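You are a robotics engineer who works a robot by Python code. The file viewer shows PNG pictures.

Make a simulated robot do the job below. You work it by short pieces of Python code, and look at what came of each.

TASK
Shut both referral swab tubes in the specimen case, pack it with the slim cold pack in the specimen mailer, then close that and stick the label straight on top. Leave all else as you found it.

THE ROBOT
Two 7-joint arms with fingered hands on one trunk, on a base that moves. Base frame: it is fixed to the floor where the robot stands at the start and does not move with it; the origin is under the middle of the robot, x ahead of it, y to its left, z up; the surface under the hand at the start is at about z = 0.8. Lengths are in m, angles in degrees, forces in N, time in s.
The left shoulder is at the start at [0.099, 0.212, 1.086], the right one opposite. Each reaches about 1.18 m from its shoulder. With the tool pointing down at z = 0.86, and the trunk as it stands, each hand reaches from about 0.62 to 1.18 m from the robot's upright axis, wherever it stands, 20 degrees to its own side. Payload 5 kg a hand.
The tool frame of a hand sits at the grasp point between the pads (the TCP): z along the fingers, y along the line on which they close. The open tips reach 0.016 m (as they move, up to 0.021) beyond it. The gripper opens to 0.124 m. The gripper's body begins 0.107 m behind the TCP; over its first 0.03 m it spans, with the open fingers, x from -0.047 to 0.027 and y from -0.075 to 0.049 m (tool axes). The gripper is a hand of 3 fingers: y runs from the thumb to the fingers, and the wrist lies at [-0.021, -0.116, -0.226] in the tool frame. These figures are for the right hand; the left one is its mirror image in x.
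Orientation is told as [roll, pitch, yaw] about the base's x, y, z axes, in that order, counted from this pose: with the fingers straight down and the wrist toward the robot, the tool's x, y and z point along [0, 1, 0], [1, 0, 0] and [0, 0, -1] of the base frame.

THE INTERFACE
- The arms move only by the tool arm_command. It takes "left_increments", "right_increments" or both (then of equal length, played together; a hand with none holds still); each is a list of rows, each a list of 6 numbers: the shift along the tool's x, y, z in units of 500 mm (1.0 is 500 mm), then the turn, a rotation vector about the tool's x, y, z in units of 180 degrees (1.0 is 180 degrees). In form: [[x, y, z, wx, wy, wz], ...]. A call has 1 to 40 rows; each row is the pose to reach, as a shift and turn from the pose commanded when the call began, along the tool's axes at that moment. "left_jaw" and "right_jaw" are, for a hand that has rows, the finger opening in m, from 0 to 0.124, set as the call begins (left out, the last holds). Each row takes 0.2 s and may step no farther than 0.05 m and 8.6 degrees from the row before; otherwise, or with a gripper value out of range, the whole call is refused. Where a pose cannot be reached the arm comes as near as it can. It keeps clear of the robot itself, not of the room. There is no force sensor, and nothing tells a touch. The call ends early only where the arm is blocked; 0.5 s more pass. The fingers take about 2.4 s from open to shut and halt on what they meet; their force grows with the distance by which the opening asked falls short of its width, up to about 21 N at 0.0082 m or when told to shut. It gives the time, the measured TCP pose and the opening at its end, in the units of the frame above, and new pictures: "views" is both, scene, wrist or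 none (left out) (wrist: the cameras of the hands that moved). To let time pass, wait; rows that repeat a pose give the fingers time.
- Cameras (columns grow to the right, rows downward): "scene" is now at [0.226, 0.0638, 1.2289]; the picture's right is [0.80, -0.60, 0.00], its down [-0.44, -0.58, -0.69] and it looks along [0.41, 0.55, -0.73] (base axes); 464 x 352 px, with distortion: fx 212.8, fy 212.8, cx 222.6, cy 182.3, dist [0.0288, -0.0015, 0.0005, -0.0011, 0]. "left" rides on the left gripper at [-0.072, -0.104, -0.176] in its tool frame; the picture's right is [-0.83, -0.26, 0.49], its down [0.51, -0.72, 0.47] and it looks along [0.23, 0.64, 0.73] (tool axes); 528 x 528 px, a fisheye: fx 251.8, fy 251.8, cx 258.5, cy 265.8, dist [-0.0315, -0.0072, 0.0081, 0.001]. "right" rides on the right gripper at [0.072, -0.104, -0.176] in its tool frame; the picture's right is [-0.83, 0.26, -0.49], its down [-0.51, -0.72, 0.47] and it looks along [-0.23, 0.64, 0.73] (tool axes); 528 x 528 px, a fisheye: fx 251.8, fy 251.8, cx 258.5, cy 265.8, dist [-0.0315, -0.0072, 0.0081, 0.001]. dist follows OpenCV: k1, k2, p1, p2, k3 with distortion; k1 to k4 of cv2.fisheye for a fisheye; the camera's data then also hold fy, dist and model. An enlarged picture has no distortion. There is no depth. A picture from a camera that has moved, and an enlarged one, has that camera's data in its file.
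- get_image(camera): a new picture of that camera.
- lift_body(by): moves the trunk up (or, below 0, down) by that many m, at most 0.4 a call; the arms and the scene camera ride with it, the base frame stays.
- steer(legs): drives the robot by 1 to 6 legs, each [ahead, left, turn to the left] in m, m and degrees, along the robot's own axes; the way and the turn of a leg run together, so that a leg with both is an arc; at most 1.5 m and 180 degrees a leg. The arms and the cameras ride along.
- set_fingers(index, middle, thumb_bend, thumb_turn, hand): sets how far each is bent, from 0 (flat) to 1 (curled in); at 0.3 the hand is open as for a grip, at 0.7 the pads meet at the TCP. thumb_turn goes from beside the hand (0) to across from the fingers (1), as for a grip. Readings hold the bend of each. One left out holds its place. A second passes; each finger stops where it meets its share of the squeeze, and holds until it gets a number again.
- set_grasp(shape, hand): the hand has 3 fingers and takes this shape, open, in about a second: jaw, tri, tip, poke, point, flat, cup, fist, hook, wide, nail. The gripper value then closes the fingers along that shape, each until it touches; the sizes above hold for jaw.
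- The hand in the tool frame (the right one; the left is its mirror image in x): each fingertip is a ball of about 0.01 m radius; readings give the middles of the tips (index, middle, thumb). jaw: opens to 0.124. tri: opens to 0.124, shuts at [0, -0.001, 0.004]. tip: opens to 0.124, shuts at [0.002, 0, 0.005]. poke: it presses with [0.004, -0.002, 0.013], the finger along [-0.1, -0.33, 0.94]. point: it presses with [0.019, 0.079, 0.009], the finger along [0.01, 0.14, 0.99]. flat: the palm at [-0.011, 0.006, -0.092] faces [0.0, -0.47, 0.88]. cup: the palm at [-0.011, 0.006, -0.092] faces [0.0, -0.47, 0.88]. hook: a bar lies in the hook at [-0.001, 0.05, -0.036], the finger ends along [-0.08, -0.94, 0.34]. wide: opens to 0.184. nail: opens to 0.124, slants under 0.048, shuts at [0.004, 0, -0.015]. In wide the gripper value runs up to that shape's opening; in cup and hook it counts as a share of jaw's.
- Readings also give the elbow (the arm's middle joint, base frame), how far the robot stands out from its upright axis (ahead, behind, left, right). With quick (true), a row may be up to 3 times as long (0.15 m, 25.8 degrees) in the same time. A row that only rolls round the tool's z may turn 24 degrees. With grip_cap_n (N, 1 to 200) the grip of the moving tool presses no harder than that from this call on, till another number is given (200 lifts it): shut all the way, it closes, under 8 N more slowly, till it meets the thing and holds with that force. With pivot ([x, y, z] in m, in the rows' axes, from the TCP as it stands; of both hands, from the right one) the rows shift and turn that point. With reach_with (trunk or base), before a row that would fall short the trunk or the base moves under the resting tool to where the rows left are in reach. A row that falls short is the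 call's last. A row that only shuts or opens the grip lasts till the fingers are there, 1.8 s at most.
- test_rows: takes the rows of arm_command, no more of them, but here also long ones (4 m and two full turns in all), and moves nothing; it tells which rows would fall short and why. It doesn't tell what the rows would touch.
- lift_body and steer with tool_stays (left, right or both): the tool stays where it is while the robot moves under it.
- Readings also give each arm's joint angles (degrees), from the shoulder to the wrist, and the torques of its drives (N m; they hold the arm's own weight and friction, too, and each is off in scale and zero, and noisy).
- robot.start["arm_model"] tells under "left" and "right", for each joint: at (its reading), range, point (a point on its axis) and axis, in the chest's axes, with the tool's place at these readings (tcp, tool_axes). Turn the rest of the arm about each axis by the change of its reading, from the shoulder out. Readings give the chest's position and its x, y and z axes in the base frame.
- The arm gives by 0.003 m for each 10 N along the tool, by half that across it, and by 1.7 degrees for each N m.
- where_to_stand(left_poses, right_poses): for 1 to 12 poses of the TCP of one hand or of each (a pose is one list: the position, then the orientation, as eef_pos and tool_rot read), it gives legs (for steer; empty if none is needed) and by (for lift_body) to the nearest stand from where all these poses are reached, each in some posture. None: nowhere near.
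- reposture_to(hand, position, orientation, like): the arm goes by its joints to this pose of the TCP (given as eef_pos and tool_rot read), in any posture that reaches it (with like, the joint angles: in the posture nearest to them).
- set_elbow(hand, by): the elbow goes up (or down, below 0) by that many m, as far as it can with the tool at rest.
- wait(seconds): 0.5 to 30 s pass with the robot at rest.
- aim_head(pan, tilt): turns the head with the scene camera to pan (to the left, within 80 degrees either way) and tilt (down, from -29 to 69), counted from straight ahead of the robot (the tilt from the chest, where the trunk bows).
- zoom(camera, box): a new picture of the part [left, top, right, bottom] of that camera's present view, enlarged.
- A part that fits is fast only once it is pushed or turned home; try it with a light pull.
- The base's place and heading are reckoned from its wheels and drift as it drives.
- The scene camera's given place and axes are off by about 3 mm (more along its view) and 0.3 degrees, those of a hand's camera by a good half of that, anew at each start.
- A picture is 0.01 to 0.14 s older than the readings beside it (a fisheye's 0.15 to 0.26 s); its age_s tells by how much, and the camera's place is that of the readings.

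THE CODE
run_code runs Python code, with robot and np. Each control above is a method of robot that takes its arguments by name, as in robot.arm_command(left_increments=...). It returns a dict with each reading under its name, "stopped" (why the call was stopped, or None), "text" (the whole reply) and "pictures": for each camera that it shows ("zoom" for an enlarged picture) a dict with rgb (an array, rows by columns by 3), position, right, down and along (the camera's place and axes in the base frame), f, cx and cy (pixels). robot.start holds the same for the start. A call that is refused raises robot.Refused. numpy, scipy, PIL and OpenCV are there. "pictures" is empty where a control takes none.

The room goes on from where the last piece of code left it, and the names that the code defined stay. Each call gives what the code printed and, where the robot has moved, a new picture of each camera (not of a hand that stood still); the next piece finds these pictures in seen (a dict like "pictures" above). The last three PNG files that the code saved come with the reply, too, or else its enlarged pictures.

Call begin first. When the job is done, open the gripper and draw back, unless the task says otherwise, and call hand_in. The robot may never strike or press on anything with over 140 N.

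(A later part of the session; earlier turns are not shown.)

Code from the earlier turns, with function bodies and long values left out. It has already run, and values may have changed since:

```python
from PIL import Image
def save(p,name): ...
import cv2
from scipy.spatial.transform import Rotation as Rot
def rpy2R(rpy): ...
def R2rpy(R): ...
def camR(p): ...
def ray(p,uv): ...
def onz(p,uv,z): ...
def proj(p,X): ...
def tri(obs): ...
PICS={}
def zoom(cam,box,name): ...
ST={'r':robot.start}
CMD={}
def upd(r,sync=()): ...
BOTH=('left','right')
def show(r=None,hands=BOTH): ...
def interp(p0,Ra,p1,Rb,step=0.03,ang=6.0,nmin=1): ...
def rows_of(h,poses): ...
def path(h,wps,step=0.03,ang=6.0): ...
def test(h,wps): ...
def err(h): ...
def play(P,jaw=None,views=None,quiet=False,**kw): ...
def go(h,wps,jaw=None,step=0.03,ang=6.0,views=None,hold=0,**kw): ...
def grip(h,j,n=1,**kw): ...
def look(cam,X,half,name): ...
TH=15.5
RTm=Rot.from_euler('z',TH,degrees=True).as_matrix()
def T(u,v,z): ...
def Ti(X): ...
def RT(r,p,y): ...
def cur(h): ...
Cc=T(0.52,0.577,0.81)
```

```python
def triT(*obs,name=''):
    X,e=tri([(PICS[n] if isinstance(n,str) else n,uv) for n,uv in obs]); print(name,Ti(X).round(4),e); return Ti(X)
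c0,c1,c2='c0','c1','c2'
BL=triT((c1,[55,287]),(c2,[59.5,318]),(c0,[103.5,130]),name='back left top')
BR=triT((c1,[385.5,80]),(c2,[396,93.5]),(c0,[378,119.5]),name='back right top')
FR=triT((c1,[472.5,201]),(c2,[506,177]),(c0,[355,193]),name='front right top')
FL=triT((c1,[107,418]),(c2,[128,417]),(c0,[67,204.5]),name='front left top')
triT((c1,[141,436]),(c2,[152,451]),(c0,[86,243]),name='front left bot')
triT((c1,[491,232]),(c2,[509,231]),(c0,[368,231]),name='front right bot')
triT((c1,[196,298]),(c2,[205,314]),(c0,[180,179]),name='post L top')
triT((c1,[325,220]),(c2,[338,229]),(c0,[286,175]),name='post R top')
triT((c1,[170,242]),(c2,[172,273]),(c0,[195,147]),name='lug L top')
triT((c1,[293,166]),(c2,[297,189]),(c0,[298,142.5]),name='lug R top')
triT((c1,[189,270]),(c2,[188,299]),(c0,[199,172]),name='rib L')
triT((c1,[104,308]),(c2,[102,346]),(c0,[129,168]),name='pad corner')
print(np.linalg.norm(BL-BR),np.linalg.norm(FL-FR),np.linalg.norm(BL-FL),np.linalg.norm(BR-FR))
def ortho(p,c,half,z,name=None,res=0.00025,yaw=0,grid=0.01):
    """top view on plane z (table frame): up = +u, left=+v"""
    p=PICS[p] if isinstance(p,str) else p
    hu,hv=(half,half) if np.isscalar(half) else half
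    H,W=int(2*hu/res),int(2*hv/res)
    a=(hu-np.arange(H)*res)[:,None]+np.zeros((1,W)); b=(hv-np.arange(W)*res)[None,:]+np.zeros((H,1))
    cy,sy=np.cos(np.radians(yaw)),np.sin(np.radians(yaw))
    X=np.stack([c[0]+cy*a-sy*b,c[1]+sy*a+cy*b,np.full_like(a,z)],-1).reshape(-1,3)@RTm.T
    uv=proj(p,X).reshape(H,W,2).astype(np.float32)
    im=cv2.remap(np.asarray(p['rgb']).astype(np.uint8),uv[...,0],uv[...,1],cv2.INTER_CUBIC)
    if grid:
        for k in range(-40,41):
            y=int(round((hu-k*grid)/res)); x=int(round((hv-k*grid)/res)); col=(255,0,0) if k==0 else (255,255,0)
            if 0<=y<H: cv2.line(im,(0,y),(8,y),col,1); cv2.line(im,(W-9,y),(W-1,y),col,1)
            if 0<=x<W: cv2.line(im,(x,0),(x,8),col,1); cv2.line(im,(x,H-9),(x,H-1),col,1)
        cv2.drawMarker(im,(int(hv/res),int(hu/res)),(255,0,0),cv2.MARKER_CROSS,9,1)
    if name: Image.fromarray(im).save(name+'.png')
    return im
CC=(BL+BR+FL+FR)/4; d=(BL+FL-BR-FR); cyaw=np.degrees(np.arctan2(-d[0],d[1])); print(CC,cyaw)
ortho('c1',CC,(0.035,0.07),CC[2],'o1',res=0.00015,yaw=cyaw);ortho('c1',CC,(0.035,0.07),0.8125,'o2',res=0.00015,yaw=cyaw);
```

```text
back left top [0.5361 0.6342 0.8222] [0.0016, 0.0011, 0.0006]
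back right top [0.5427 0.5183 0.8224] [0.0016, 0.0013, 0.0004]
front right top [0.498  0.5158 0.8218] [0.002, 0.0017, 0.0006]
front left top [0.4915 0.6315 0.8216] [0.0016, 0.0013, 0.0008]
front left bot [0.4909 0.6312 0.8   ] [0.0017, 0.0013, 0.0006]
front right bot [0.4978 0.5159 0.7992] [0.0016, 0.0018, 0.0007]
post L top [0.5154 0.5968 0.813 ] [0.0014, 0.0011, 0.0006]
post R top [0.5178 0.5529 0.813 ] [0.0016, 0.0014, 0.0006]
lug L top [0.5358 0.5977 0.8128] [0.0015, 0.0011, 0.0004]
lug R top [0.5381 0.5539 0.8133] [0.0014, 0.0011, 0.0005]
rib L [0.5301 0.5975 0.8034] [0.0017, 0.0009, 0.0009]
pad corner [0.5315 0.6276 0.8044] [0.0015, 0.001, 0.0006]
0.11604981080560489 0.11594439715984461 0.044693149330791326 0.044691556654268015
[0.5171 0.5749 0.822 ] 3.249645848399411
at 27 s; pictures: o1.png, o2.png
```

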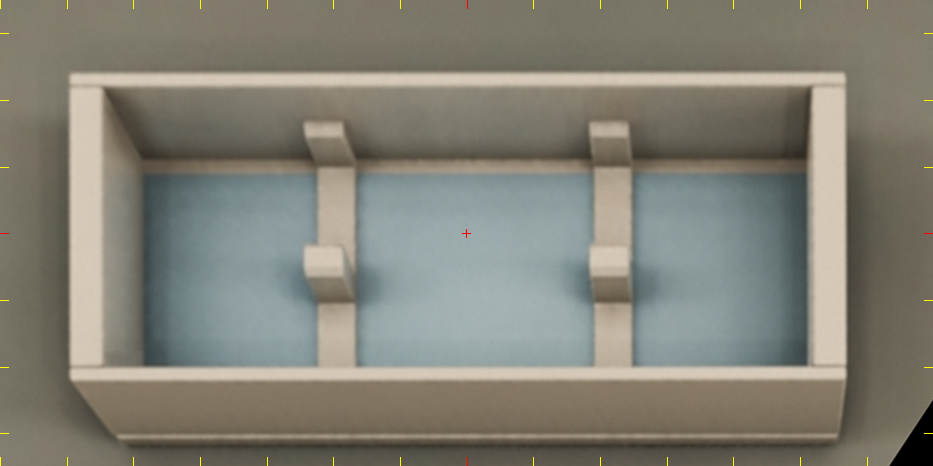

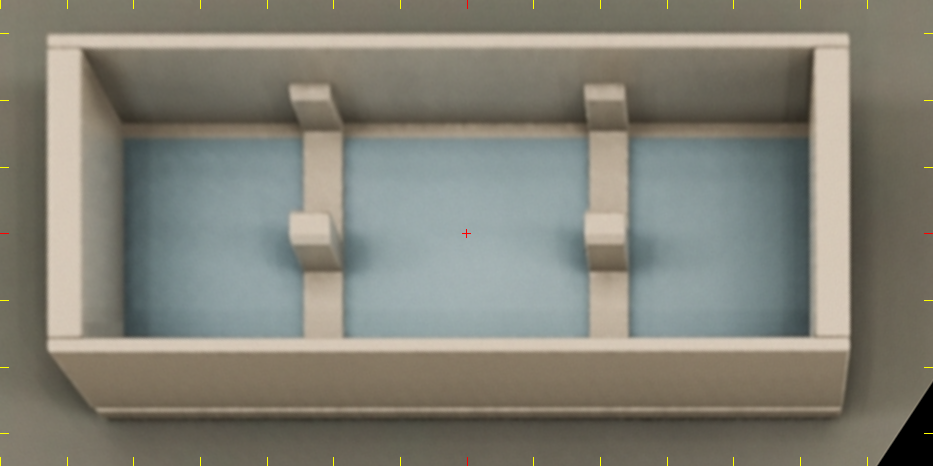

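```python
Tb=T(0.87,0.29,0.86)
go('left',[(T(0.45,0.66,1.0),RT(0,0,0)),(T(0.60,0.50,1.0),RT(0,0,0))])
PICS['l4']=robot.get_image(camera='left')['pictures']['left']
look('left',T(0.63,0.357,0.81),0.07,'k1'); look('left',T(0.72,0.444,0.87),0.08,'b1'); look('left',Tb,0.08,'t1')
```

```text
left at [0.4445, 0.6419, 0.9978] [0.4, 0.1, 15.6] open 0.1236 err mm [-0.1 -0.3 -2.2] deg [0.4 0.2 0.1]
at 30 s; pictures: scene, left, k1.png, b1.png, t1.png
```

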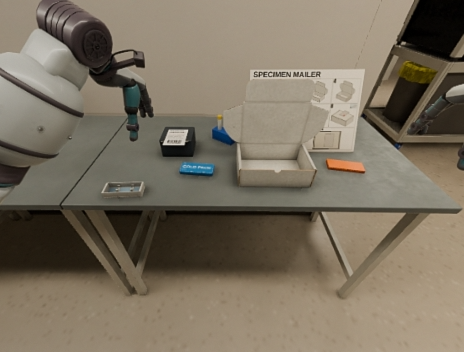

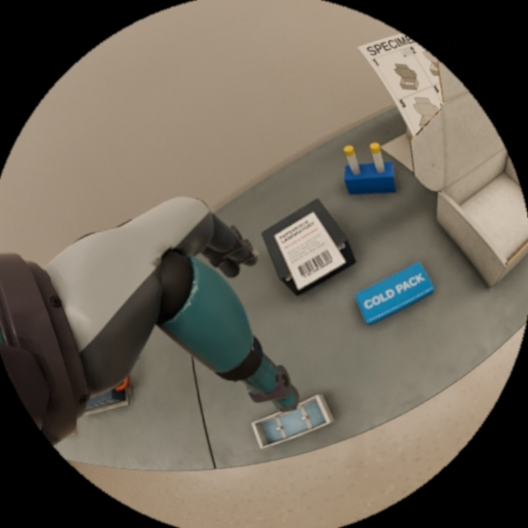

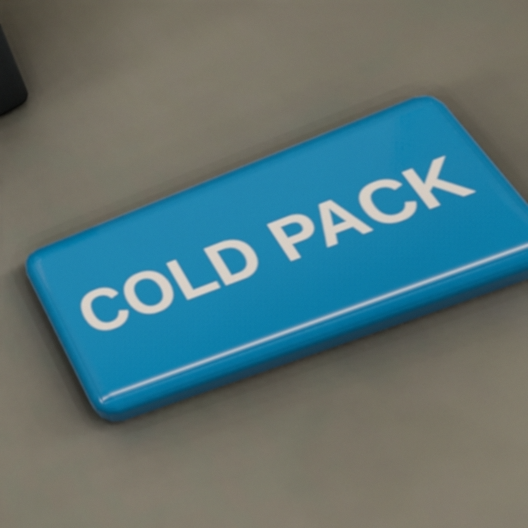

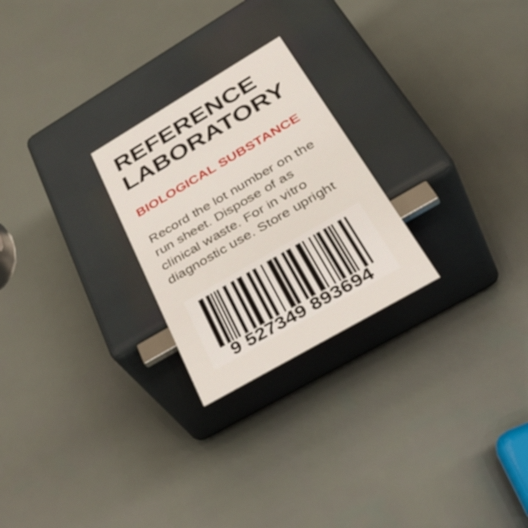

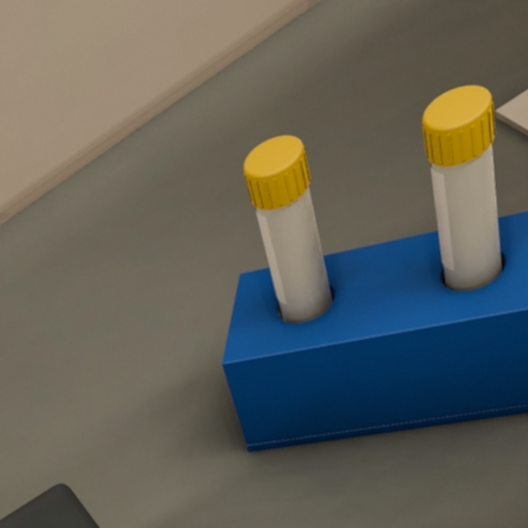

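```python
Tb=T(0.86,0.26,0.86)
look('left',Tb,0.08,'t1')
look('scene',Tb,0.08,'t0')
go('left',[(T(0.74,0.42,1.0),RT(0,0,0))])
look('left',Tb,0.08,'t2')
```

```text
left at [0.6003, 0.6027, 0.9986] [0.5, 0.3, 15.6] open 0.1236 err mm [-0.5  0.2 -1.4] deg [0.4 0.4 0.1]
at 32 s; pictures: scene, left, t1.png, t0.png, t2.png
```

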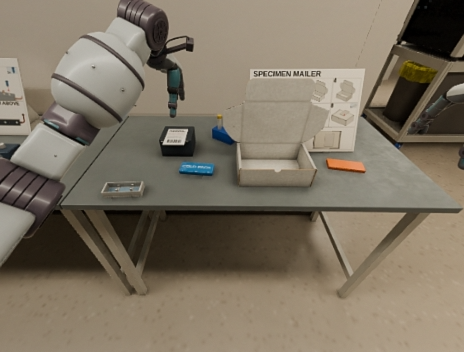

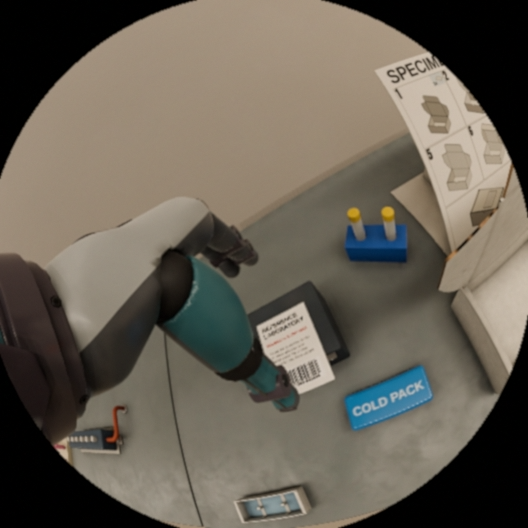

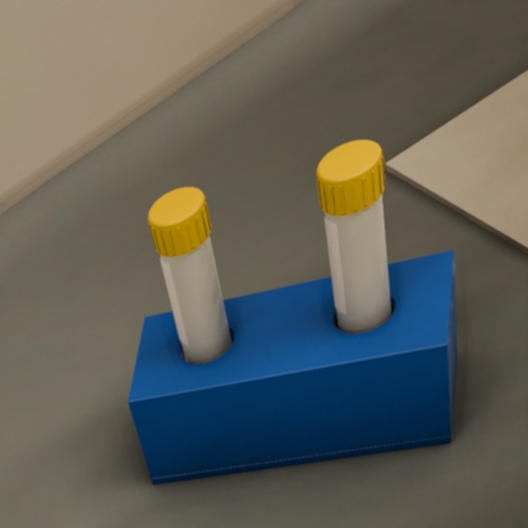

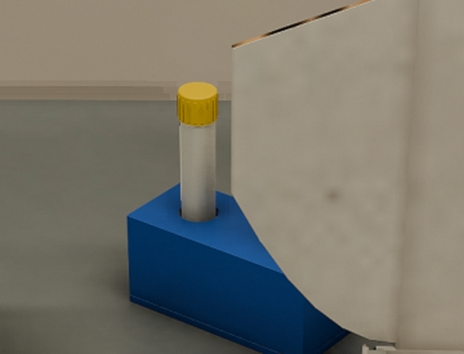

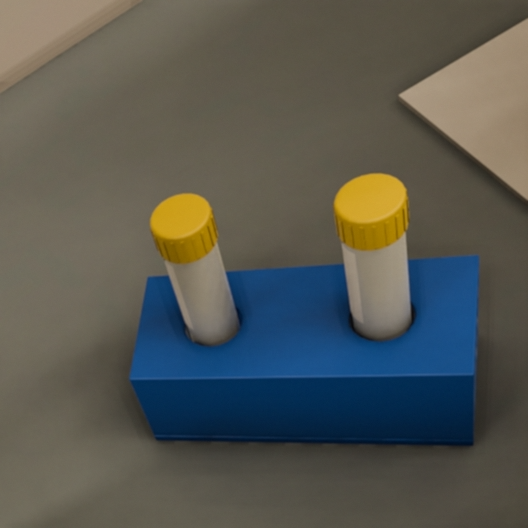

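```python
A=triT(('t1',[177,205]),('t2',[181,215.5]),('t0',[197.5,90]),name='tube A top')
A=triT(('t1',[177,205]),('t2',[181,215.5]),name='tube A top')
B=triT(('t1',[350,160]),('t2',[371,198]),name='tube B top')
triT(('t1',[130,401]),('t2',[131,379]),('t0',[127.5,216]),name='rack top corner 1')
triT(('t1',[447,345]),('t2',[474,374]),name='rack top corner 2')
triT(('t1',[454,252]),('t2',[479,256]),name='rack top corner 3')
triT(('t1',[145,318]),('t2',[147,278]),name='rack top corner 4')
triT(('t1',[153,484]),('t2',[156,440]),('t0',[130,302]),name='rack bot corner 1')
triT(('t1',[386,163]),('t2',[398,96]),name='stand corner')
p=PICS['t0']; D=np.linalg.norm(T(*A)-p['position']); c=(T(*A)-p['position'])@camR(p); print('cap dia',41*c[2]/p['f'],'tube',35*c[2]/p['f'])
print('hole A',Ti(onz(PICS['t2'],[212,323],0.845)),'hole B',Ti(onz(PICS['t2'],[382,316],0.845)))
zoom('scene',[215,72,335,192],'m0'); zoom('left',[420,170,510,330],'m1'); zoom('right',[40,50,210,240],'m2')
```

```text
tube A top [0.8656 0.2747 0.8994] [0.0005, 0.0005, 0.0009]
tube A top [0.8654 0.2745 0.8999] [0.0002, 0.0002]
tube B top [0.8354 0.2341 0.8995] [0.0001, 0.0001]
rack top corner 1 [0.864  0.3075 0.8389] [0.0003, 0.0004, 0.0007]
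rack top corner 2 [0.805  0.2263 0.8373] [0.0001, 0.0001]
rack top corner 3 [0.8396 0.2003 0.8376] [0.0002, 0.0002]
rack top corner 4 [0.8986 0.2819 0.8397] [0.0, 0.0]
rack bot corner 1 [0.8648 0.308  0.7935] [0.0003, 0.0003, 0.0005]
stand corner [0.9432 0.159  0.8   ] [0.0005, 0.0005]
cap dia 0.01802271562567303 tube 0.015385245046306246
hole A [0.8633 0.2758 0.845 ] hole B [0.8334 0.2358 0.845 ]
at 32 s; pictures: m0.png, m1.png, m2.png
```

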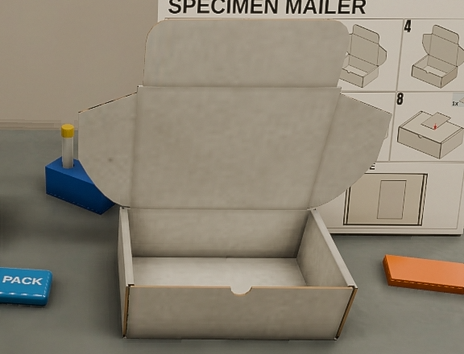

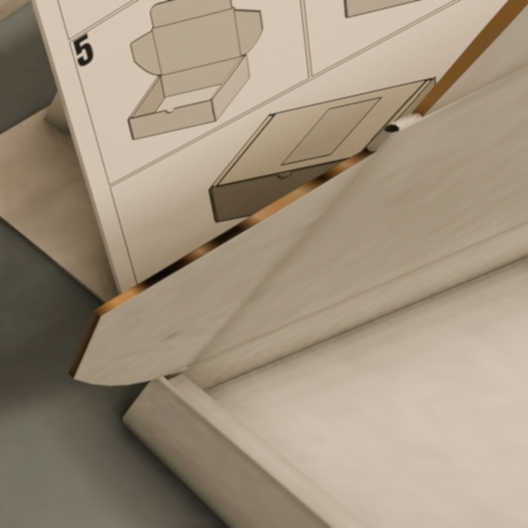

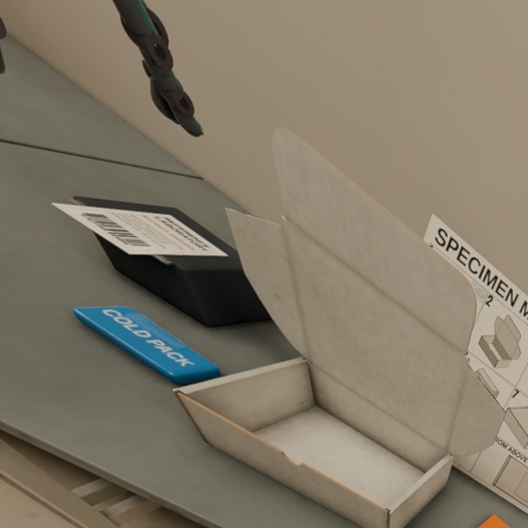

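```python
M={}
M['FL']=triT(('m0',[126,287]),('m2',[173,391]),name='front left top')
M['FR']=triT(('m0',[357,287]),('m2',[389,512]),name='front right top')
M['BL']=triT(('m0',[121,208]),('m2',[303,358]),('m1',[163,378]),name='back left top')
M['BR']=triT(('m0',[315,208]),('m2',[455,459]),name='back right top')
M['dL']=triT(('m0',[76,112]),('m2',[225,208]),('m1',[97,313]),name='left dust tip top')
M['dL2']=triT(('m0',[76,166]),('m1',[72,375]),name='left dust tip low')
M['cL']=triT(('m0',[138,88]),('m2',[283,218]),('m1',[393,128]),name='lid left top corner')
M['cR']=triT(('m0',[339,88]),('m2',[466,355]),name='lid right top corner')
triT(('m0',[165,19]),('m2',[288,128]),name='tuck left top')
triT(('m0',[241,294]),('m2',[290,462]),name='notch')
print(Ti(onz(PICS['m0'],[[123,338],[338,337]],0.8)))
print('lid',Ti(onz(PICS['s3'],[[325.5,159],[361,162],[364,169.5],[327,166]],0.812)))
```

```text
front left top [0.5398 0.2113 0.8759] [0.0011, 0.0011]
front right top [ 0.5378 -0.0251  0.878 ] [0.0013, 0.0013]
back left top [0.6956 0.2094 0.8749] [0.0021, 0.0017, 0.0011]
back right top [ 0.698  -0.0293  0.8704] [0.0011, 0.0011]
left dust tip top [0.696  0.263  0.9952] [0.0018, 0.0015, 0.002]
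left dust tip low [0.7006 0.2598 0.928 ] [0.0034, 0.0034]
lid left top corner [0.6959 0.1984 1.0229] [0.0032, 0.0026, 0.0013]
lid right top corner [ 0.6882 -0.0122  1.0262] [0.0032, 0.0032]
tuck left top [0.692  0.1752 1.0914] [0.0018, 0.0018]
notch [0.5361 0.0927 0.8702] [0.0015, 0.0015]
[[ 0.5423  0.2102  0.8   ]
 [ 0.5442 -0.0297  0.8   ]]
lid [[ 0.685  -0.1262  0.812 ]
 [ 0.6659 -0.2485  0.812 ]
 [ 0.6217 -0.2379  0.812 ]
 [ 0.642  -0.1163  0.812 ]]
at 32 s; pictures: none, as the robot has not moved
```

```python
print(test('left',[(T(0.55,0.45,1.05),RT(0,0,0)),(T(0.45,0.30,1.05),RT(0,0,-80))]))
go('left',[(T(0.55,0.45,1.05),RT(0,0,0)),(T(0.45,0.30,1.05),RT(0,0,-80))],jaw=0.015); show(hands=['left'])
ims=[]
X=T(0.45,0.30,1.09)
for sh in ['jaw','tip','nail']:
    if sh!='jaw': upd(robot.set_grasp(shape=sh,hand='left'))
    r=grip('left',0.015,2); print(sh,r['left_fingertips'],r['left_bend'])
    look('scene',X,0.08,'f_'+sh)
```

```text
every row is in reach
left fingertips at the last pose, as now bent (base frame): [[0.376, 0.342, 1.043], [0.399, 0.352, 1.042], [0.323, 0.475, 1.046]]
left at [0.3544, 0.4118, 1.0477] [0.1, 0.0, -64.4] open 0.0153 err mm [ 0.9  2.5 -2.3] deg [ 0.  -0.1  0.1]
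t 36.8 stopped None base [-0.2807, 0.1924, 15.7]
  left [0.3544, 0.4118, 1.0477] [0.1, 0.0, -64.4] open 0.0153 J [99.9, 31.2, -38.9, 107.7, 88.6, -95.4, -13.2] elb [0.0687, 0.7468, 0.9869]
left at [0.3545, 0.4116, 1.0476] [0.0, 0.0, -64.3] open 0.0153 err mm [ 1.   2.3 -2.4] deg [0.  0.  0.2]
jaw [[-0.0083, 0.0171, 0.0048], [0.0142, 0.0179, 0.0052], [0.0, -0.0185, 0.0033]] [0.65, 0.65, 0.65, 1.0]
left at [0.3545, 0.4116, 1.0476] [0.0, 0.0, -64.3] open 0.015 err mm [ 1.   2.3 -2.4] deg [0.  0.  0.2]
tip [[-0.0034, 0.0153, 0.005], [0.0131, -0.0043, -0.0574], [0.0008, -0.0168, 0.0027]] [0.66, 0.93, 0.65, 1.0]
left at [0.3545, 0.4116, 1.0476] [0.0, 0.0, -64.3] open 0.0157 err mm [ 1.   2.3 -2.4] deg [0.  0.  0.2]
nail [[-0.004, 0.0167, -0.0154], [0.0137, -0.0048, -0.0563], [-0.0033, -0.0193, -0.0174]] [0.73, 0.93, 0.5, 1.0]
at 45 s; pictures: scene, left, f_jaw.png, f_tip.png, f_nail.png
```

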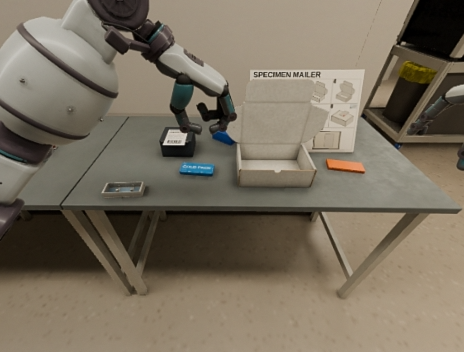

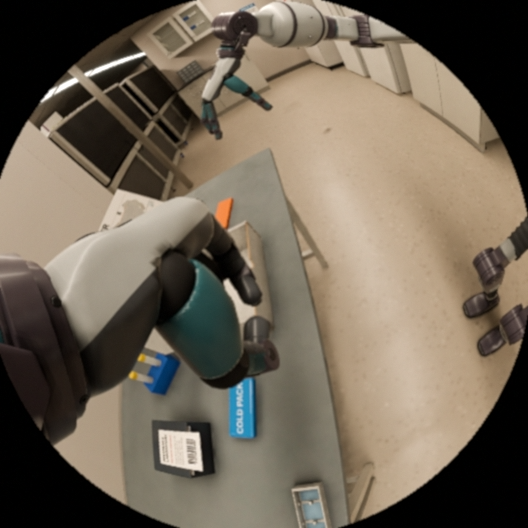

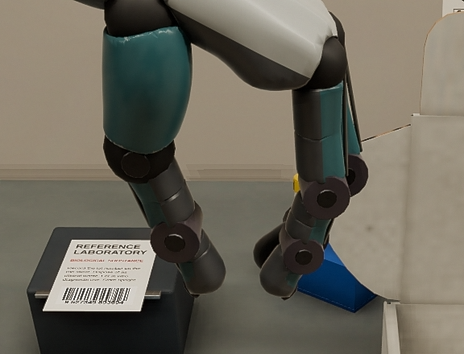

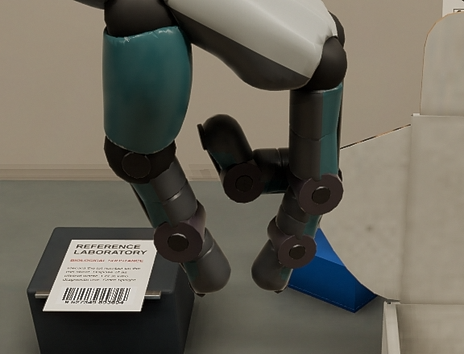

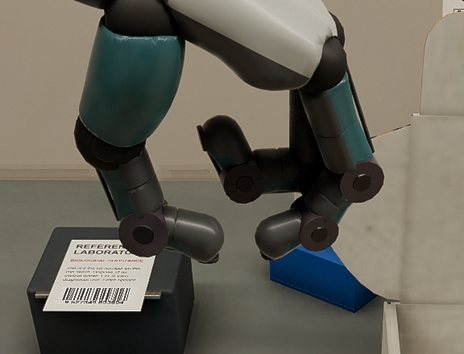

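```python
upd(robot.set_grasp(shape='jaw',hand='left'))
CAMP={'left':np.array([-0.072,-0.104,-0.176]),'right':np.array([0.072,-0.104,-0.176])}
p=PICS['l4']
def toolcam(h):
    p=robot.start['pictures'][h]; R=rpy2R(robot.start[h+'_tool_rot']); return R.T@camR(p), R.T@(p['position']-robot.start[h+'_eef_pos'])
TC={h:toolcam(h) for h in BOTH}; print(TC)
def viewpose(h,X,R,px,dist):
    d=ray({'f':251.8,'cx':258.5,'cy':265.8,'model':'fisheye','dist':[-0.0315,-0.0072,0.0081,0.001],'right':TC[h][0][:,0],'down':TC[h][0][:,1],'along':TC[h][0][:,2]},px)[0]
    return X-R@(TC[h][1]+d*dist)
LB=T(0.715,0.444,0.867)
VW=[((0,0,-30),(340,250),0.33),((0,0,-75),(340,250),0.32),((15,0,-40),(330,180),0.36),((0,-25,-40),(350,300),0.28),((0,0,25),(340,250),0.33),((0,-30,0),(350,330),0.28),((0,10,0),(330,170),0.38)]
for o,px,d in VW:
    R=RT(*o); P=viewpose('left',LB,R,px,d); print(o,Ti(P),'wrist',Ti(P+R@[0.021,-0.116,-0.226]),test('left',[(P,R)]).split('\n')[0])
```

```text
{'left': (array([[-0.8302,  0.5064,  0.233 ],
       [-0.2601, -0.7215,  0.6417],
       [ 0.4931,  0.4722,  0.7307]]), array([-0.0734, -0.1037, -0.1776])), 'right': (array([[-0.8296, -0.5073, -0.2331],
       [ 0.2625, -0.723 ,  0.639 ],
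       [-0.4928,  0.4689,  0.733 ]]), array([ 0.0727, -0.1029, -0.1756]))}
(0, 0, -30) [0.6915 0.5712 0.9597] wrist [0.6015 0.6473 1.1857] every row is in reach
(0, 0, -75) [0.789  0.5449 0.9515] wrist [0.7793 0.6623 1.1775] left hand would fall short: row 5 (row 5: the arm is stretched; short by 0.011 m and 0.0 degrees; the last pose is in reach with the trunk moved by -0.1 m; with reach_with the robot looks for a place from which the rows are in reach)
(15, 0, -40) [0.6673 0.6438 0.954 ] wrist [0.5539 0.6891 1.1778] every row is in reach
(0, -25, -40) [0.7323 0.5299 0.9339] wrist [0.5921 0.6749 1.0897] every row is in reach
(0, 0, 25) [0.5973 0.4977 0.9597] wrist [0.4833 0.4677 1.1857] every row is in reach
(0, -30, 0) [0.6859 0.5056 0.9525] wrist [0.4724 0.5266 1.0902] every row is in reach
(0, 10, 0) [0.5405 0.5966 0.9529] wrist [0.4655 0.6176 1.1956] every row is in reach
at 46 s; pictures: scene, left
```

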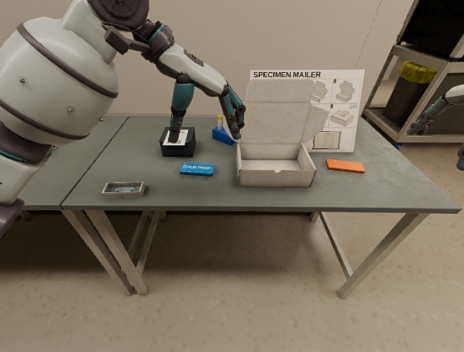

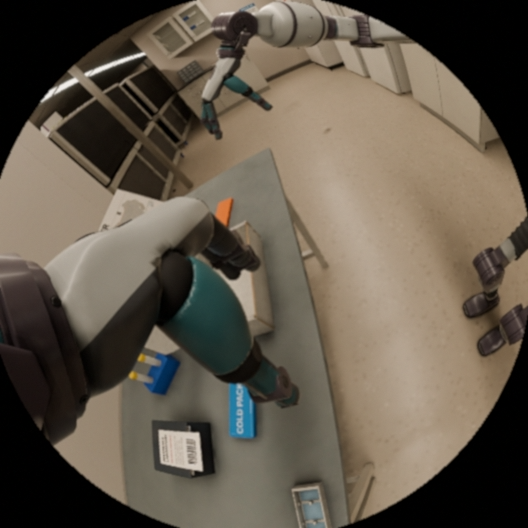

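```python
VW[1]=((0,-15,-65),(340,250),0.32)
CAL=[]
go('left',[(T(0.5,0.5,1.05),RT(0,0,-50))],jaw=0.05,quiet=True)
for i,(o,px,d) in enumerate(VW):
    R=RT(*o); P=viewpose('left',LB,R,px,d)
    r=go('left',[(P,R)],hold=2)
    if r['stopped']: break
    p=look('left',LB,0.08,'cal%d'%i); CAL.append(p)
    Rm=rpy2R(r['left_tool_rot'])
    print('   cam in read tool',Rm.T@(p['position']-r['left_eef_pos']),'in cmd',R.T@(p['position']-P))
Image.fromarray(np.vstack([np.hstack([cv2.resize(np.asarray(CAL[min(j*4+i,len(CAL)-1)]['rgb']).astype(np.uint8),(300,300)) for i in range(4)]) for j in range(2)])).save('all.png')
```

```text
left at [0.5124, 0.7377, 0.9566] [0.0, -0.1, -14.8] open 0.0506 err mm [-1.3  2.5 -3.1] deg [-0.  -0.1 -0.3]
   cam in read tool [-0.0743 -0.1031 -0.1768] in cmd [-0.0716 -0.1057 -0.1735]
left at [0.5804, 0.7581, 0.9281] [0.2, -15.0, -49.6] open 0.0506 err mm [-0.8  1.7 -0.3] deg [ 0.1 -0.1 -0. ]
   cam in read tool [-0.0715 -0.1036 -0.1751] in cmd [-0.0714 -0.1055 -0.1751]
left at [0.4744, 0.8008, 0.953] [15.2, 0.3, -24.6] open 0.0506 err mm [ 3.4  2.  -1. ] deg [ 0.3  0.2 -0.1]
   cam in read tool [-0.0744 -0.1033 -0.1775] in cmd [-0.0718 -0.1005 -0.1759]
left at [0.564, 0.7054, 0.9328] [0.0, -24.8, -24.5] open 0.0506 err mm [-0.1 -0.9 -1.1] deg [ 0.1  0.2 -0. ]
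   cam in read tool [-0.0734 -0.1037 -0.1763] in cmd [-0.0743 -0.1033 -0.1755]
left at [0.4422, 0.6405, 0.9589] [0.1, 0.0, 40.4] open 0.0506 err mm [-0.4  1.3 -0.8] deg [ 0.1  0.1 -0.1]
   cam in read tool [-0.0744 -0.1042 -0.1752] in cmd [-0.0733 -0.1038 -0.1743]
left at [0.5254, 0.6708, 0.951] [0.6, -29.7, 15.2] open 0.0506 err mm [-0.4  0.3 -1.5] deg [ 0.4  0.4 -0. ]
   cam in read tool [-0.0743 -0.1026 -0.1766] in cmd [-0.0748 -0.103  -0.1755]
left at [0.3633, 0.7213, 0.9497] [0.1, 9.8, 15.3] open 0.0506 err mm [ 1.9  1.9 -3.2] deg [ 0.1 -0.2 -0.2]
   cam in read tool [-0.0731 -0.1044 -0.1785] in cmd [-0.0717 -0.1024 -0.1752]
at 63 s; pictures: scene, left, cal5.png, cal6.png, all.png
```

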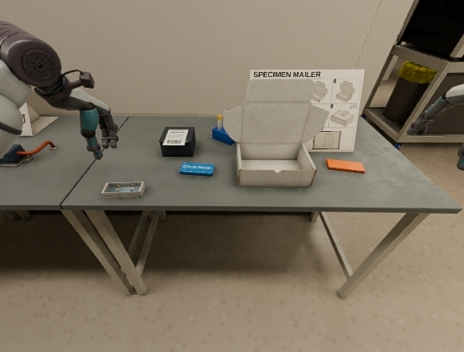

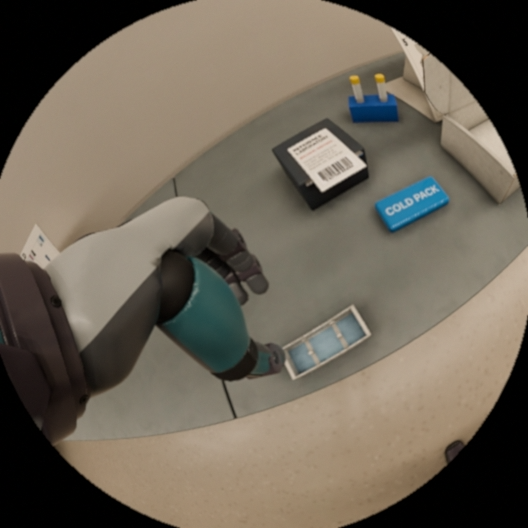

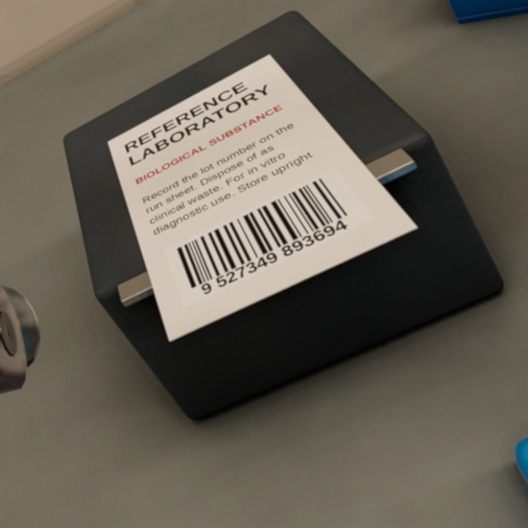

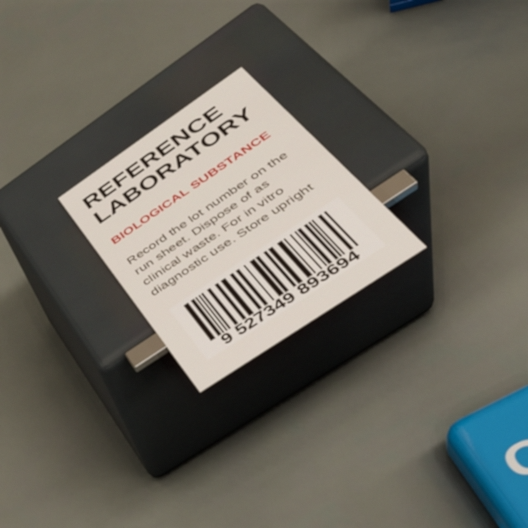

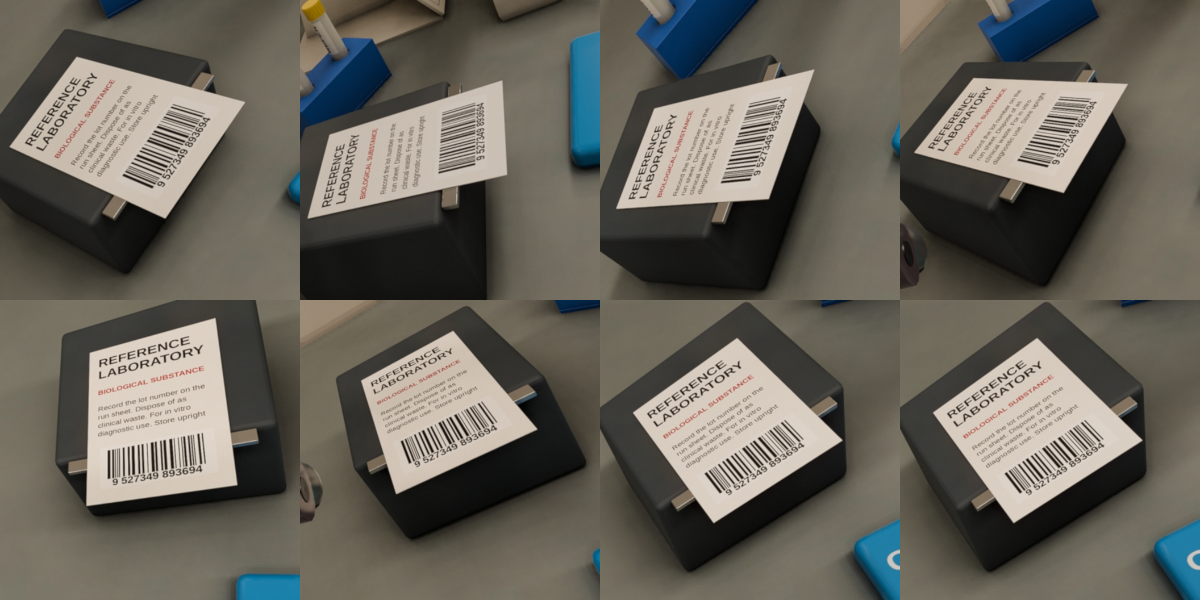

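```python
from scipy.optimize import least_squares
def quad_from_mask(mask,seed=None):
    n,lab,st,cen=cv2.connectedComponentsWithStats(mask.astype(np.uint8))
    k=1+np.argmax(st[1:,4]) if seed is None else lab[int(seed[1]),int(seed[0])]
    cs,_=cv2.findContours((lab==k).astype(np.uint8),cv2.RETR_EXTERNAL,cv2.CHAIN_APPROX_NONE); c=max(cs,key=len)
    hull=cv2.convexHull(c)
    for e in np.linspace(2,40,40):
        q=cv2.approxPolyDP(hull,e,True)
        if len(q)<=4: break
    q=q.reshape(-1,2).astype(float); pts=c.reshape(-1,2).astype(float); L=[]
    for i in range(4):
        a,b=q[i],q[(i+1)%4]; d=(b-a)/np.linalg.norm(b-a); nn=np.array([-d[1],d[0]]); s=(pts-a)@d/np.linalg.norm(b-a)
        sel=pts[(abs((pts-a)@nn)<5)&(s>0.08)&(s<0.92)]
        vx,vy,x0,y0=cv2.fitLine(sel.astype(np.float32),cv2.DIST_HUBER,0,0.01,0.01).ravel(); nn=np.array([-vy,vx]); o=np.array([x0,y0])
        if nn@(o-q.mean(0))<0: nn=-nn
        L.append((nn,nn@o+0.5))
    return np.array([np.linalg.solve([L[i-1][0],L[i][0]],[L[i-1][1],L[i][1]]) for i in range(4)])
def label_corners(p,z=0.867):
    g=np.asarray(p['rgb']).astype(np.uint8).min(2); m=cv2.morphologyEx((g>150).astype(np.uint8),cv2.MORPH_OPEN,np.ones((3,3)))
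    q=quad_from_mask(m); X=Ti(onz(p,q,z)); c=X.mean(0); a=np.arctan2(X[:,1]-c[1],X[:,0]-c[0]); return q[np.argsort(a)]
CALP=CAL+[PICS['b1']]
Q=[label_corners(p) for p in CALP]
for p,q in zip(CALP,Q): print(Ti(onz(p,q,0.867))[:,:2].ravel())
def corr(p,x):
    R=camR(p); R2=R@Rot.from_rotvec(x[:3]).as_matrix(); q=dict(p); q['position']=p['position']+R@x[3:6]; q['right'],q['down'],q['along']=R2.T; return q
def fitcal(CALP,Q,X0):
    def res(x):
        out=[]
        for p,q in zip(CALP,Q):
            pc=corr(p,x); out.append(((proj(pc,x[6:].reshape(-1,3))-q)/p['f']*0.3/0.0005).ravel())
        return np.r_[np.concatenate(out),x[:3]/np.radians(0.2),x[3:6]/0.002]
    x0=np.r_[np.zeros(6),X0.ravel()]; s=least_squares(res,x0); 
    print('rot deg',np.degrees(s.x[:3]),'shift mm',s.x[3:6]*1000); print(Ti(s.x[6:].reshape(-1,3))); print((s.fun[:-6].reshape(len(CALP),-1)*0.5).round(2)); return s.x
xl=fitcal(CALP,Q,onz(CALP[0],Q[0],0.867))
```

```text
[0.684  0.3973 0.8011 0.3957 0.8024 0.4734 0.6851 0.475 ]
[0.6835 0.3934 0.8015 0.3918 0.8028 0.4696 0.6845 0.4715]
[0.6863 0.3932 0.8037 0.392  0.8049 0.4699 0.6873 0.4715]
[0.6882 0.3921 0.8089 0.3904 0.8101 0.47   0.6891 0.4718]
[0.6859 0.4017 0.8022 0.3999 0.8036 0.4777 0.6872 0.4797]
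[0.6913 0.3991 0.8108 0.3979 0.812  0.4774 0.6922 0.4788]
[0.685  0.3987 0.8012 0.3974 0.8026 0.4751 0.6861 0.4766]
[0.6868 0.4021 0.8044 0.4005 0.8056 0.4786 0.6879 0.4803]
rot deg [ 0.1062  0.313  -0.45  ] shift mm [-2.133   1.7868 -2.4015]
[[0.6811 0.4007 0.8748]
 [0.7966 0.3994 0.8741]
 [0.7976 0.4761 0.8737]
 [0.6822 0.4774 0.874 ]]
[[-0.69 -0.77 -0.62 -0.6  -0.76 -0.53 -0.93 -0.68]
 [-0.06 -1.73 -0.24 -1.44 -0.08 -1.23 -0.03 -1.45]
 [-0.12  1.84 -0.3   1.32 -0.4   1.38 -0.29  1.94]
 [ 0.29  0.21  0.52  0.52  0.63  0.58  0.55  0.18]
 [-0.27  0.09 -0.36 -0.09 -0.35 -0.02 -0.32  0.16]
 [-0.24  0.83 -0.22  0.98 -0.27  0.9  -0.18  0.83]
 [-0.   -0.57  0.11 -0.57  0.09 -0.72 -0.05 -0.76]
 [ 1.35 -0.47  1.21 -0.12  1.17 -0.26  1.24 -0.56]]
at 63 s; pictures: none, as the robot has not moved
```

```python
RD=[([0.5124, 0.7377, 0.9566],[0.0, -0.1, -14.8]),([0.5804, 0.7581, 0.9281],[0.2, -15.0, -49.6]),([0.4744, 0.8008, 0.953],[15.2, 0.3, -24.6]),([0.564, 0.7054, 0.9328],[0.0, -24.8, -24.5]),([0.4422, 0.6405, 0.9589],[0.1, 0.0, 40.4]),([0.5254, 0.6708, 0.951],[0.6, -29.7, 15.2]),([0.3633, 0.7213, 0.9497],[0.1, 9.8, 15.3])]
offs=[];rots=[]
for p,(P,o) in zip(CAL,RD):
    R=rpy2R(o); offs.append(R.T@(p['position']-P)); rots.append(R.T@camR(p))
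off=np.mean(offs,0); Rm=Rot.from_matrix(np.array(rots)).mean()
print(off,np.degrees((Rot.from_matrix(np.array(rots))*Rm.inv()).as_rotvec()).round(2))
def withtool(p,P,R):
    q=dict(p); q['position']=P+R@off; q['right'],q['down'],q['along']=(R@Rm.as_matrix()).T; return q
print('given'); fitcal(CAL,Q[:7],onz(CALP[0],Q[0],0.867))
print('read'); fitcal([withtool(p,np.array(P),rpy2R(o)) for p,(P,o) in zip(CAL,RD)],Q[:7],onz(CALP[0],Q[0],0.867))
print('cmd'); fitcal([withtool(p,viewpose('left',LB,RT(*o),px,d),RT(*o)) for p,(o,px,d) in zip(CAL,VW)],Q[:7],onz(CALP[0],Q[0],0.867));
```

```text
[-0.0736 -0.1036 -0.1766] [[ 0.12 -0.03  0.03]
 [ 0.04 -0.04  0.05]
 [-0.08 -0.1  -0.02]
 [-0.19  0.02  0.01]
 [ 0.    0.15  0.07]
 [-0.01  0.   -0.1 ]
 [ 0.1  -0.01 -0.03]]
given
rot deg [-0.062  -0.0369 -0.3377] shift mm [-0.1677  1.3999 -4.1317]
[[0.6811 0.3999 0.8731]
 [0.7972 0.399  0.8727]
 [0.7982 0.4761 0.8725]
 [0.6819 0.477  0.8726]]
[[-0.71 -1.08 -0.52 -0.69 -0.62 -0.64 -0.84 -0.94]
 [-0.13 -1.59 -0.03 -1.24 -0.04 -1.08 -0.22 -1.39]
 [ 0.13  1.7   0.01  1.43 -0.09  1.52  0.03  1.89]
 [ 0.18  0.24  0.74  0.49  0.77  0.42  0.31  0.06]
 [ 0.15  0.07 -0.17 -0.37 -0.14 -0.23  0.09  0.27]
 [-0.    0.81  0.11  0.75  0.07  0.57  0.06  0.68]
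 [ 0.25 -0.52  0.12 -0.6   0.13 -0.56  0.23 -0.45]]
read
rot deg [ 0.2237 -0.0154 -0.2807] shift mm [-0.9866  2.8013 -2.4814]
[[0.6811 0.4018 0.874 ]
 [0.7965 0.4004 0.874 ]
 [0.7971 0.477  0.8741]
 [0.6818 0.4785 0.874 ]]
[[ 0.58 -0.71  0.45 -0.48  0.37 -0.49  0.49 -0.64]
 [-0.29  0.63 -0.13  0.36 -0.1   0.27 -0.37  0.5 ]
 [ 0.56  0.19  0.05  0.16  0.04  0.2   0.54  0.22]
 [ 0.14  0.26  0.37  0.18  0.37  0.09  0.25  0.01]
 [ 0.29  0.94  0.24  0.63  0.27  0.62  0.26  0.93]
 [-0.46 -0.49 -0.25 -0.1  -0.27 -0.08 -0.43 -0.39]
 [-0.68 -0.64 -0.74 -0.74 -0.77 -0.65 -0.83 -0.54]]
cmd
rot deg [-0.4516 -0.2237 -0.7695] shift mm [ 2.4046  4.4677 -5.586 ]
[[0.6811 0.3983 0.8687]
 [0.7991 0.3987 0.8681]
 [0.7987 0.4771 0.8679]
 [0.6808 0.4767 0.868 ]]
[[ 0.34  0.48  0.56  0.17  0.55  0.34  0.14  0.72]
 [-0.64  0.44 -0.85  0.12 -0.75  0.56 -0.57  1.16]
 [-0.09  0.76  0.24  0.72  0.25  0.53 -0.08  0.59]
 [ 0.55 -1.49  0.76 -0.9   1.01 -1.05  1.18 -1.86]
 [-0.12  0.05 -0.16 -0.08 -0.12 -0.03 -0.05  0.17]
 [ 0.2   0.67 -0.08  1.18 -0.49  0.68 -0.33  0.36]
 [-0.6  -0.85 -0.42 -1.19 -0.33 -0.97 -0.49 -0.7 ]]
at 63 s; pictures: none, as the robot has not moved
```

```python
NOM={'left':(off,Rm.as_matrix()),'right':(np.array([0.072,-0.104,-0.176]),TC['right'][0])}
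XC={'left':np.zeros(6),'right':np.zeros(6),'scene':np.zeros(6)}
def blend(p,h,P,R,w=0.75):
    q=dict(p); q['position']=w*(P+R@NOM[h][0])+(1-w)*p['position']
    Rc=Rot.from_matrix(np.array([R@NOM[h][1],camR(p)])).mean(weights=[w,1-w]).as_matrix(); q['right'],q['down'],q['along']=Rc.T; return q
xl=fitcal([blend(p,'left',np.array(P),rpy2R(o)) for p,(P,o) in zip(CAL,RD)],Q[:7],onz(CALP[0],Q[0],0.867))
XC['left']=xl[:6]; LABEL=Ti(xl[6:].reshape(-1,3))
def fix(p,cam):
    raw=p
    if cam!='scene':
        r=ST['r']; P,R=np.array(r[cam+'_eef_pos']),rpy2R(r[cam+'_tool_rot']); p=blend(p,cam,P,R); p['tool']=(P,R)
    q=corr(p,XC[cam]); q['pre']=p; q['raw']=raw; return q
def zoom(cam,box,name):
    p=fix(robot.zoom(camera=cam,box=[float(b) for b in box])['pictures']['zoom'],cam); PICS[name]=p; save(p,name+'.png'); return p
def pic(cam,name=None):
    p=fix(robot.get_image(camera=cam)['pictures'][cam],cam)
    if name: PICS[name]=p
    return p
r=robot.get_image(camera='left'); print(r.keys())
def settle(h,P,R,n=2,tol=0.0007,quiet=False,**kw):
    for i in range(n):
        r=ST['r']; e=P-np.array(r[h+'_eef_pos']); eR=R@rpy2R(r[h+'_tool_rot']).T
        if np.linalg.norm(e)<tol and np.linalg.norm(Rot.from_matrix(eR).as_rotvec())<np.radians(0.3): break
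        if np.linalg.norm(e)>0.012: print('settle: error too big',e); break
        p0,Ra=CMD[h]; play({h:[(p0+e,eR@Ra)]},quiet=True,**kw)
    r=ST['r']
    if not quiet: print(h,'settled err mm',(Ti(np.array(r[h+'_eef_pos'])-P)*1000).round(1),'deg',np.degrees(Rot.from_matrix(rpy2R(r[h+'_tool_rot'])@R.T).as_rotvec()).round(1))
def Rtube(yaw,al):
    # tool z at heading yaw, al below level, -x up (left hand)
    y,a=np.radians([yaw,al]); z=np.array([np.cos(y)*np.cos(a),np.sin(y)*np.cos(a),-np.sin(a)]); yy=np.array([-np.sin(y),np.cos(y),0]); return RTm@np.array([np.cross(yy,z),yy,z]).T
for yaw in (-40,-55,-70):
  for nm,X in (('A',A),('B',B)):
    R=Rtube(yaw,25); P=T(X[0],X[1],0.877)
    print(yaw,nm,'wrist',Ti(P+R@[0.021,-0.116,-0.226]),'cam',Ti(P+R@CAMP['left']),test('left',[(P-R[:,2]*0.1+[0,0,0.08],R),(P,R)]).split('\n')[0])
```

```text
rot deg [ 0.1601 -0.022  -0.296 ] shift mm [-0.7784  2.4705 -2.8463]
[[0.6811 0.4013 0.8738]
 [0.7967 0.4    0.8737]
 [0.7974 0.4768 0.8738]
 [0.6818 0.4781 0.8737]]
[[ 0.27 -0.79  0.21 -0.53  0.13 -0.52  0.16 -0.71]
 [-0.24  0.07 -0.1  -0.04 -0.09 -0.08 -0.33  0.02]
 [ 0.45  0.57  0.03  0.47  0.    0.53  0.41  0.64]
 [ 0.15  0.26  0.46  0.26  0.47  0.18  0.26  0.02]
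 [ 0.25  0.72  0.14  0.38  0.16  0.41  0.22  0.76]
 [-0.34 -0.16 -0.16  0.12 -0.19  0.09 -0.31 -0.12]
 [-0.45 -0.62 -0.52 -0.71 -0.54 -0.63 -0.56 -0.53]]
dict_keys(['stopped', 'text', 'taken', 'pictures'])
-40 A wrist [0.6272 0.323  0.9535] cam [0.6997 0.2778 1.0166] every row is in reach
-40 B wrist [0.5971 0.2826 0.9535] cam [0.6697 0.2374 1.0166] every row is in reach
-55 A wrist [0.6479 0.383  0.9535] cam [0.7062 0.3206 1.0166] every row is in reach
-55 B wrist [0.6178 0.3426 0.9535] cam [0.6762 0.2802 1.0166] every row is in reach
-70 A wrist [0.6834 0.4356 0.9535] cam [0.7236 0.3602 1.0166] every row is in reach
-70 B wrist [0.6533 0.3953 0.9535] cam [0.6935 0.3199 1.0166] every row is in reach
at 63 s; pictures: scene
```

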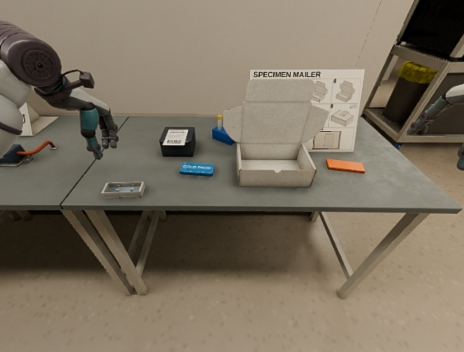

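```python
look('left',Tb,0.07,'t3')
RA=Rtube(-70,30); PA=T(A[0],A[1],0.877)
pre=PA-RA[:,2]*0.10+[0,0,0.03]
wps=[(T(0.58,0.55,1.03),None),(pre+T(-0.03,0.03,0.06),RA),(pre,RA)]
print(test('left',wps))
go('left',wps,jaw=0.045,hold=1); show(hands=['left'])
look('left',Tb,0.07,'t4')
```

```text
every row is in reach
left fingertips at the last pose, as now bent (base frame): [[0.744, 0.58, 0.959], [0.737, 0.59, 0.939], [0.684, 0.543, 0.953]]
left at [0.7098, 0.5683, 0.9564] [-59.9, 0.1, 35.6] open 0.0459 err mm [-0.5  2.  -0.6] deg [0.  0.1 0.1]
t 67.2 stopped None base [-0.2808, 0.1924, 15.7]
  left [0.7098, 0.5683, 0.9564] [-59.9, 0.1, 35.6] open 0.0459 J [87.3, 18.2, -23.7, 70.5, 48.0, -50.9, 56.3] elb [0.0857, 0.6565, 0.8839]
at 67 s; pictures: scene, left, t3.png, t4.png
```

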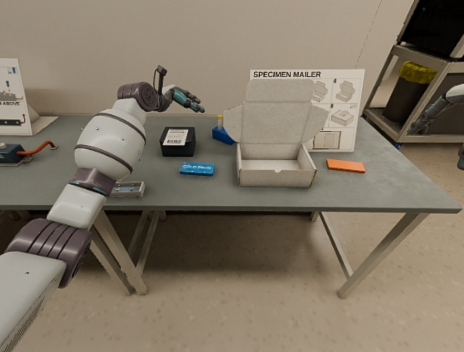

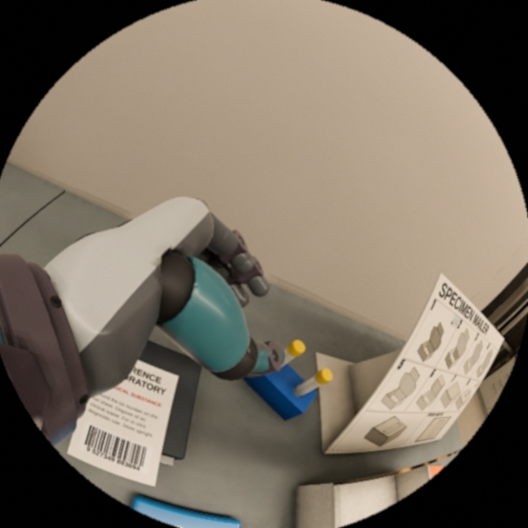

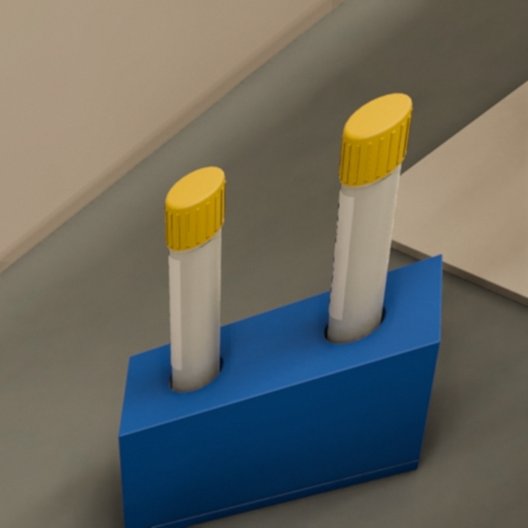

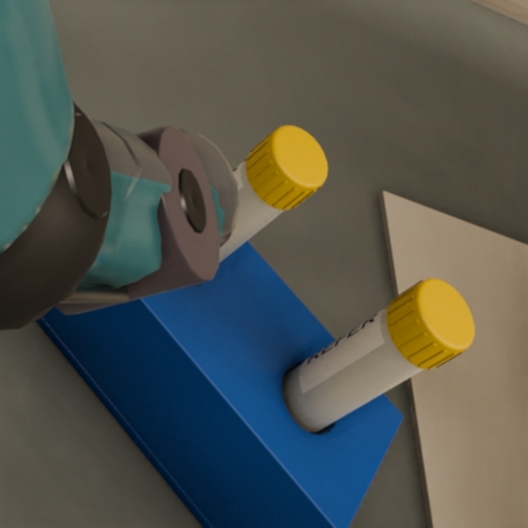

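```python
for n in ['t1','t2','c1','c2','b1','k1','l4','m1']: PICS[n]=corr(PICS[n],XC['left'])
A=triT(('t1',[177,205]),('t2',[181,215.5]),('t3',[196,188]),('t4',[300,156]),name='A')
B=triT(('t1',[350,160]),('t2',[371,198]),('t3',[377,116]),('t4',[446,314]),name='B')
triT(('t1',[454,252]),('t2',[479,256]),('t3',[442,254]),('t4',[403,418]),name='rack corner 3')
triT(('t1',[386,163]),('t2',[398,96]),('t4',[383,190]),name='stand corner')
triT(('t1',[364,314]),('t2',[382,316]),('t3',[355,324]),('t4',[314,397]),name='hole B')
r=upd(robot.set_elbow(hand='left',by=0.12)); show(hands=['left']); print(err('left'))
```

```text
A [0.8621 0.2752 0.9028] [0.0014, 0.0005, 0.0017, 0.0011]
B [0.8314 0.2355 0.9035] [0.0009, 0.0007, 0.0015, 0.0013]
rack corner 3 [0.8342 0.2026 0.8442] [0.0006, 0.0011, 0.0013, 0.0014]
stand corner [0.9386 0.1616 0.8068] [0.0003, 0.0004, 0.0001]
hole B [0.8322 0.2349 0.8441] [0.0012, 0.0012, 0.0019, 0.0023]
t 69.0 stopped None base [-0.2807, 0.1924, 15.7]
  left [0.7089, 0.5676, 0.9537] [-59.7, 0.1, 35.5] open 0.0459 J [104.2, 33.9, -64.4, 70.6, 64.8, -31.3, 76.1] elb [0.0643, 0.7592, 1.0032]
(array([-0.0014,  0.0013, -0.0033]), array([ 0.1862,  0.2556, -0.0003]))
at 69 s; pictures: scene
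```

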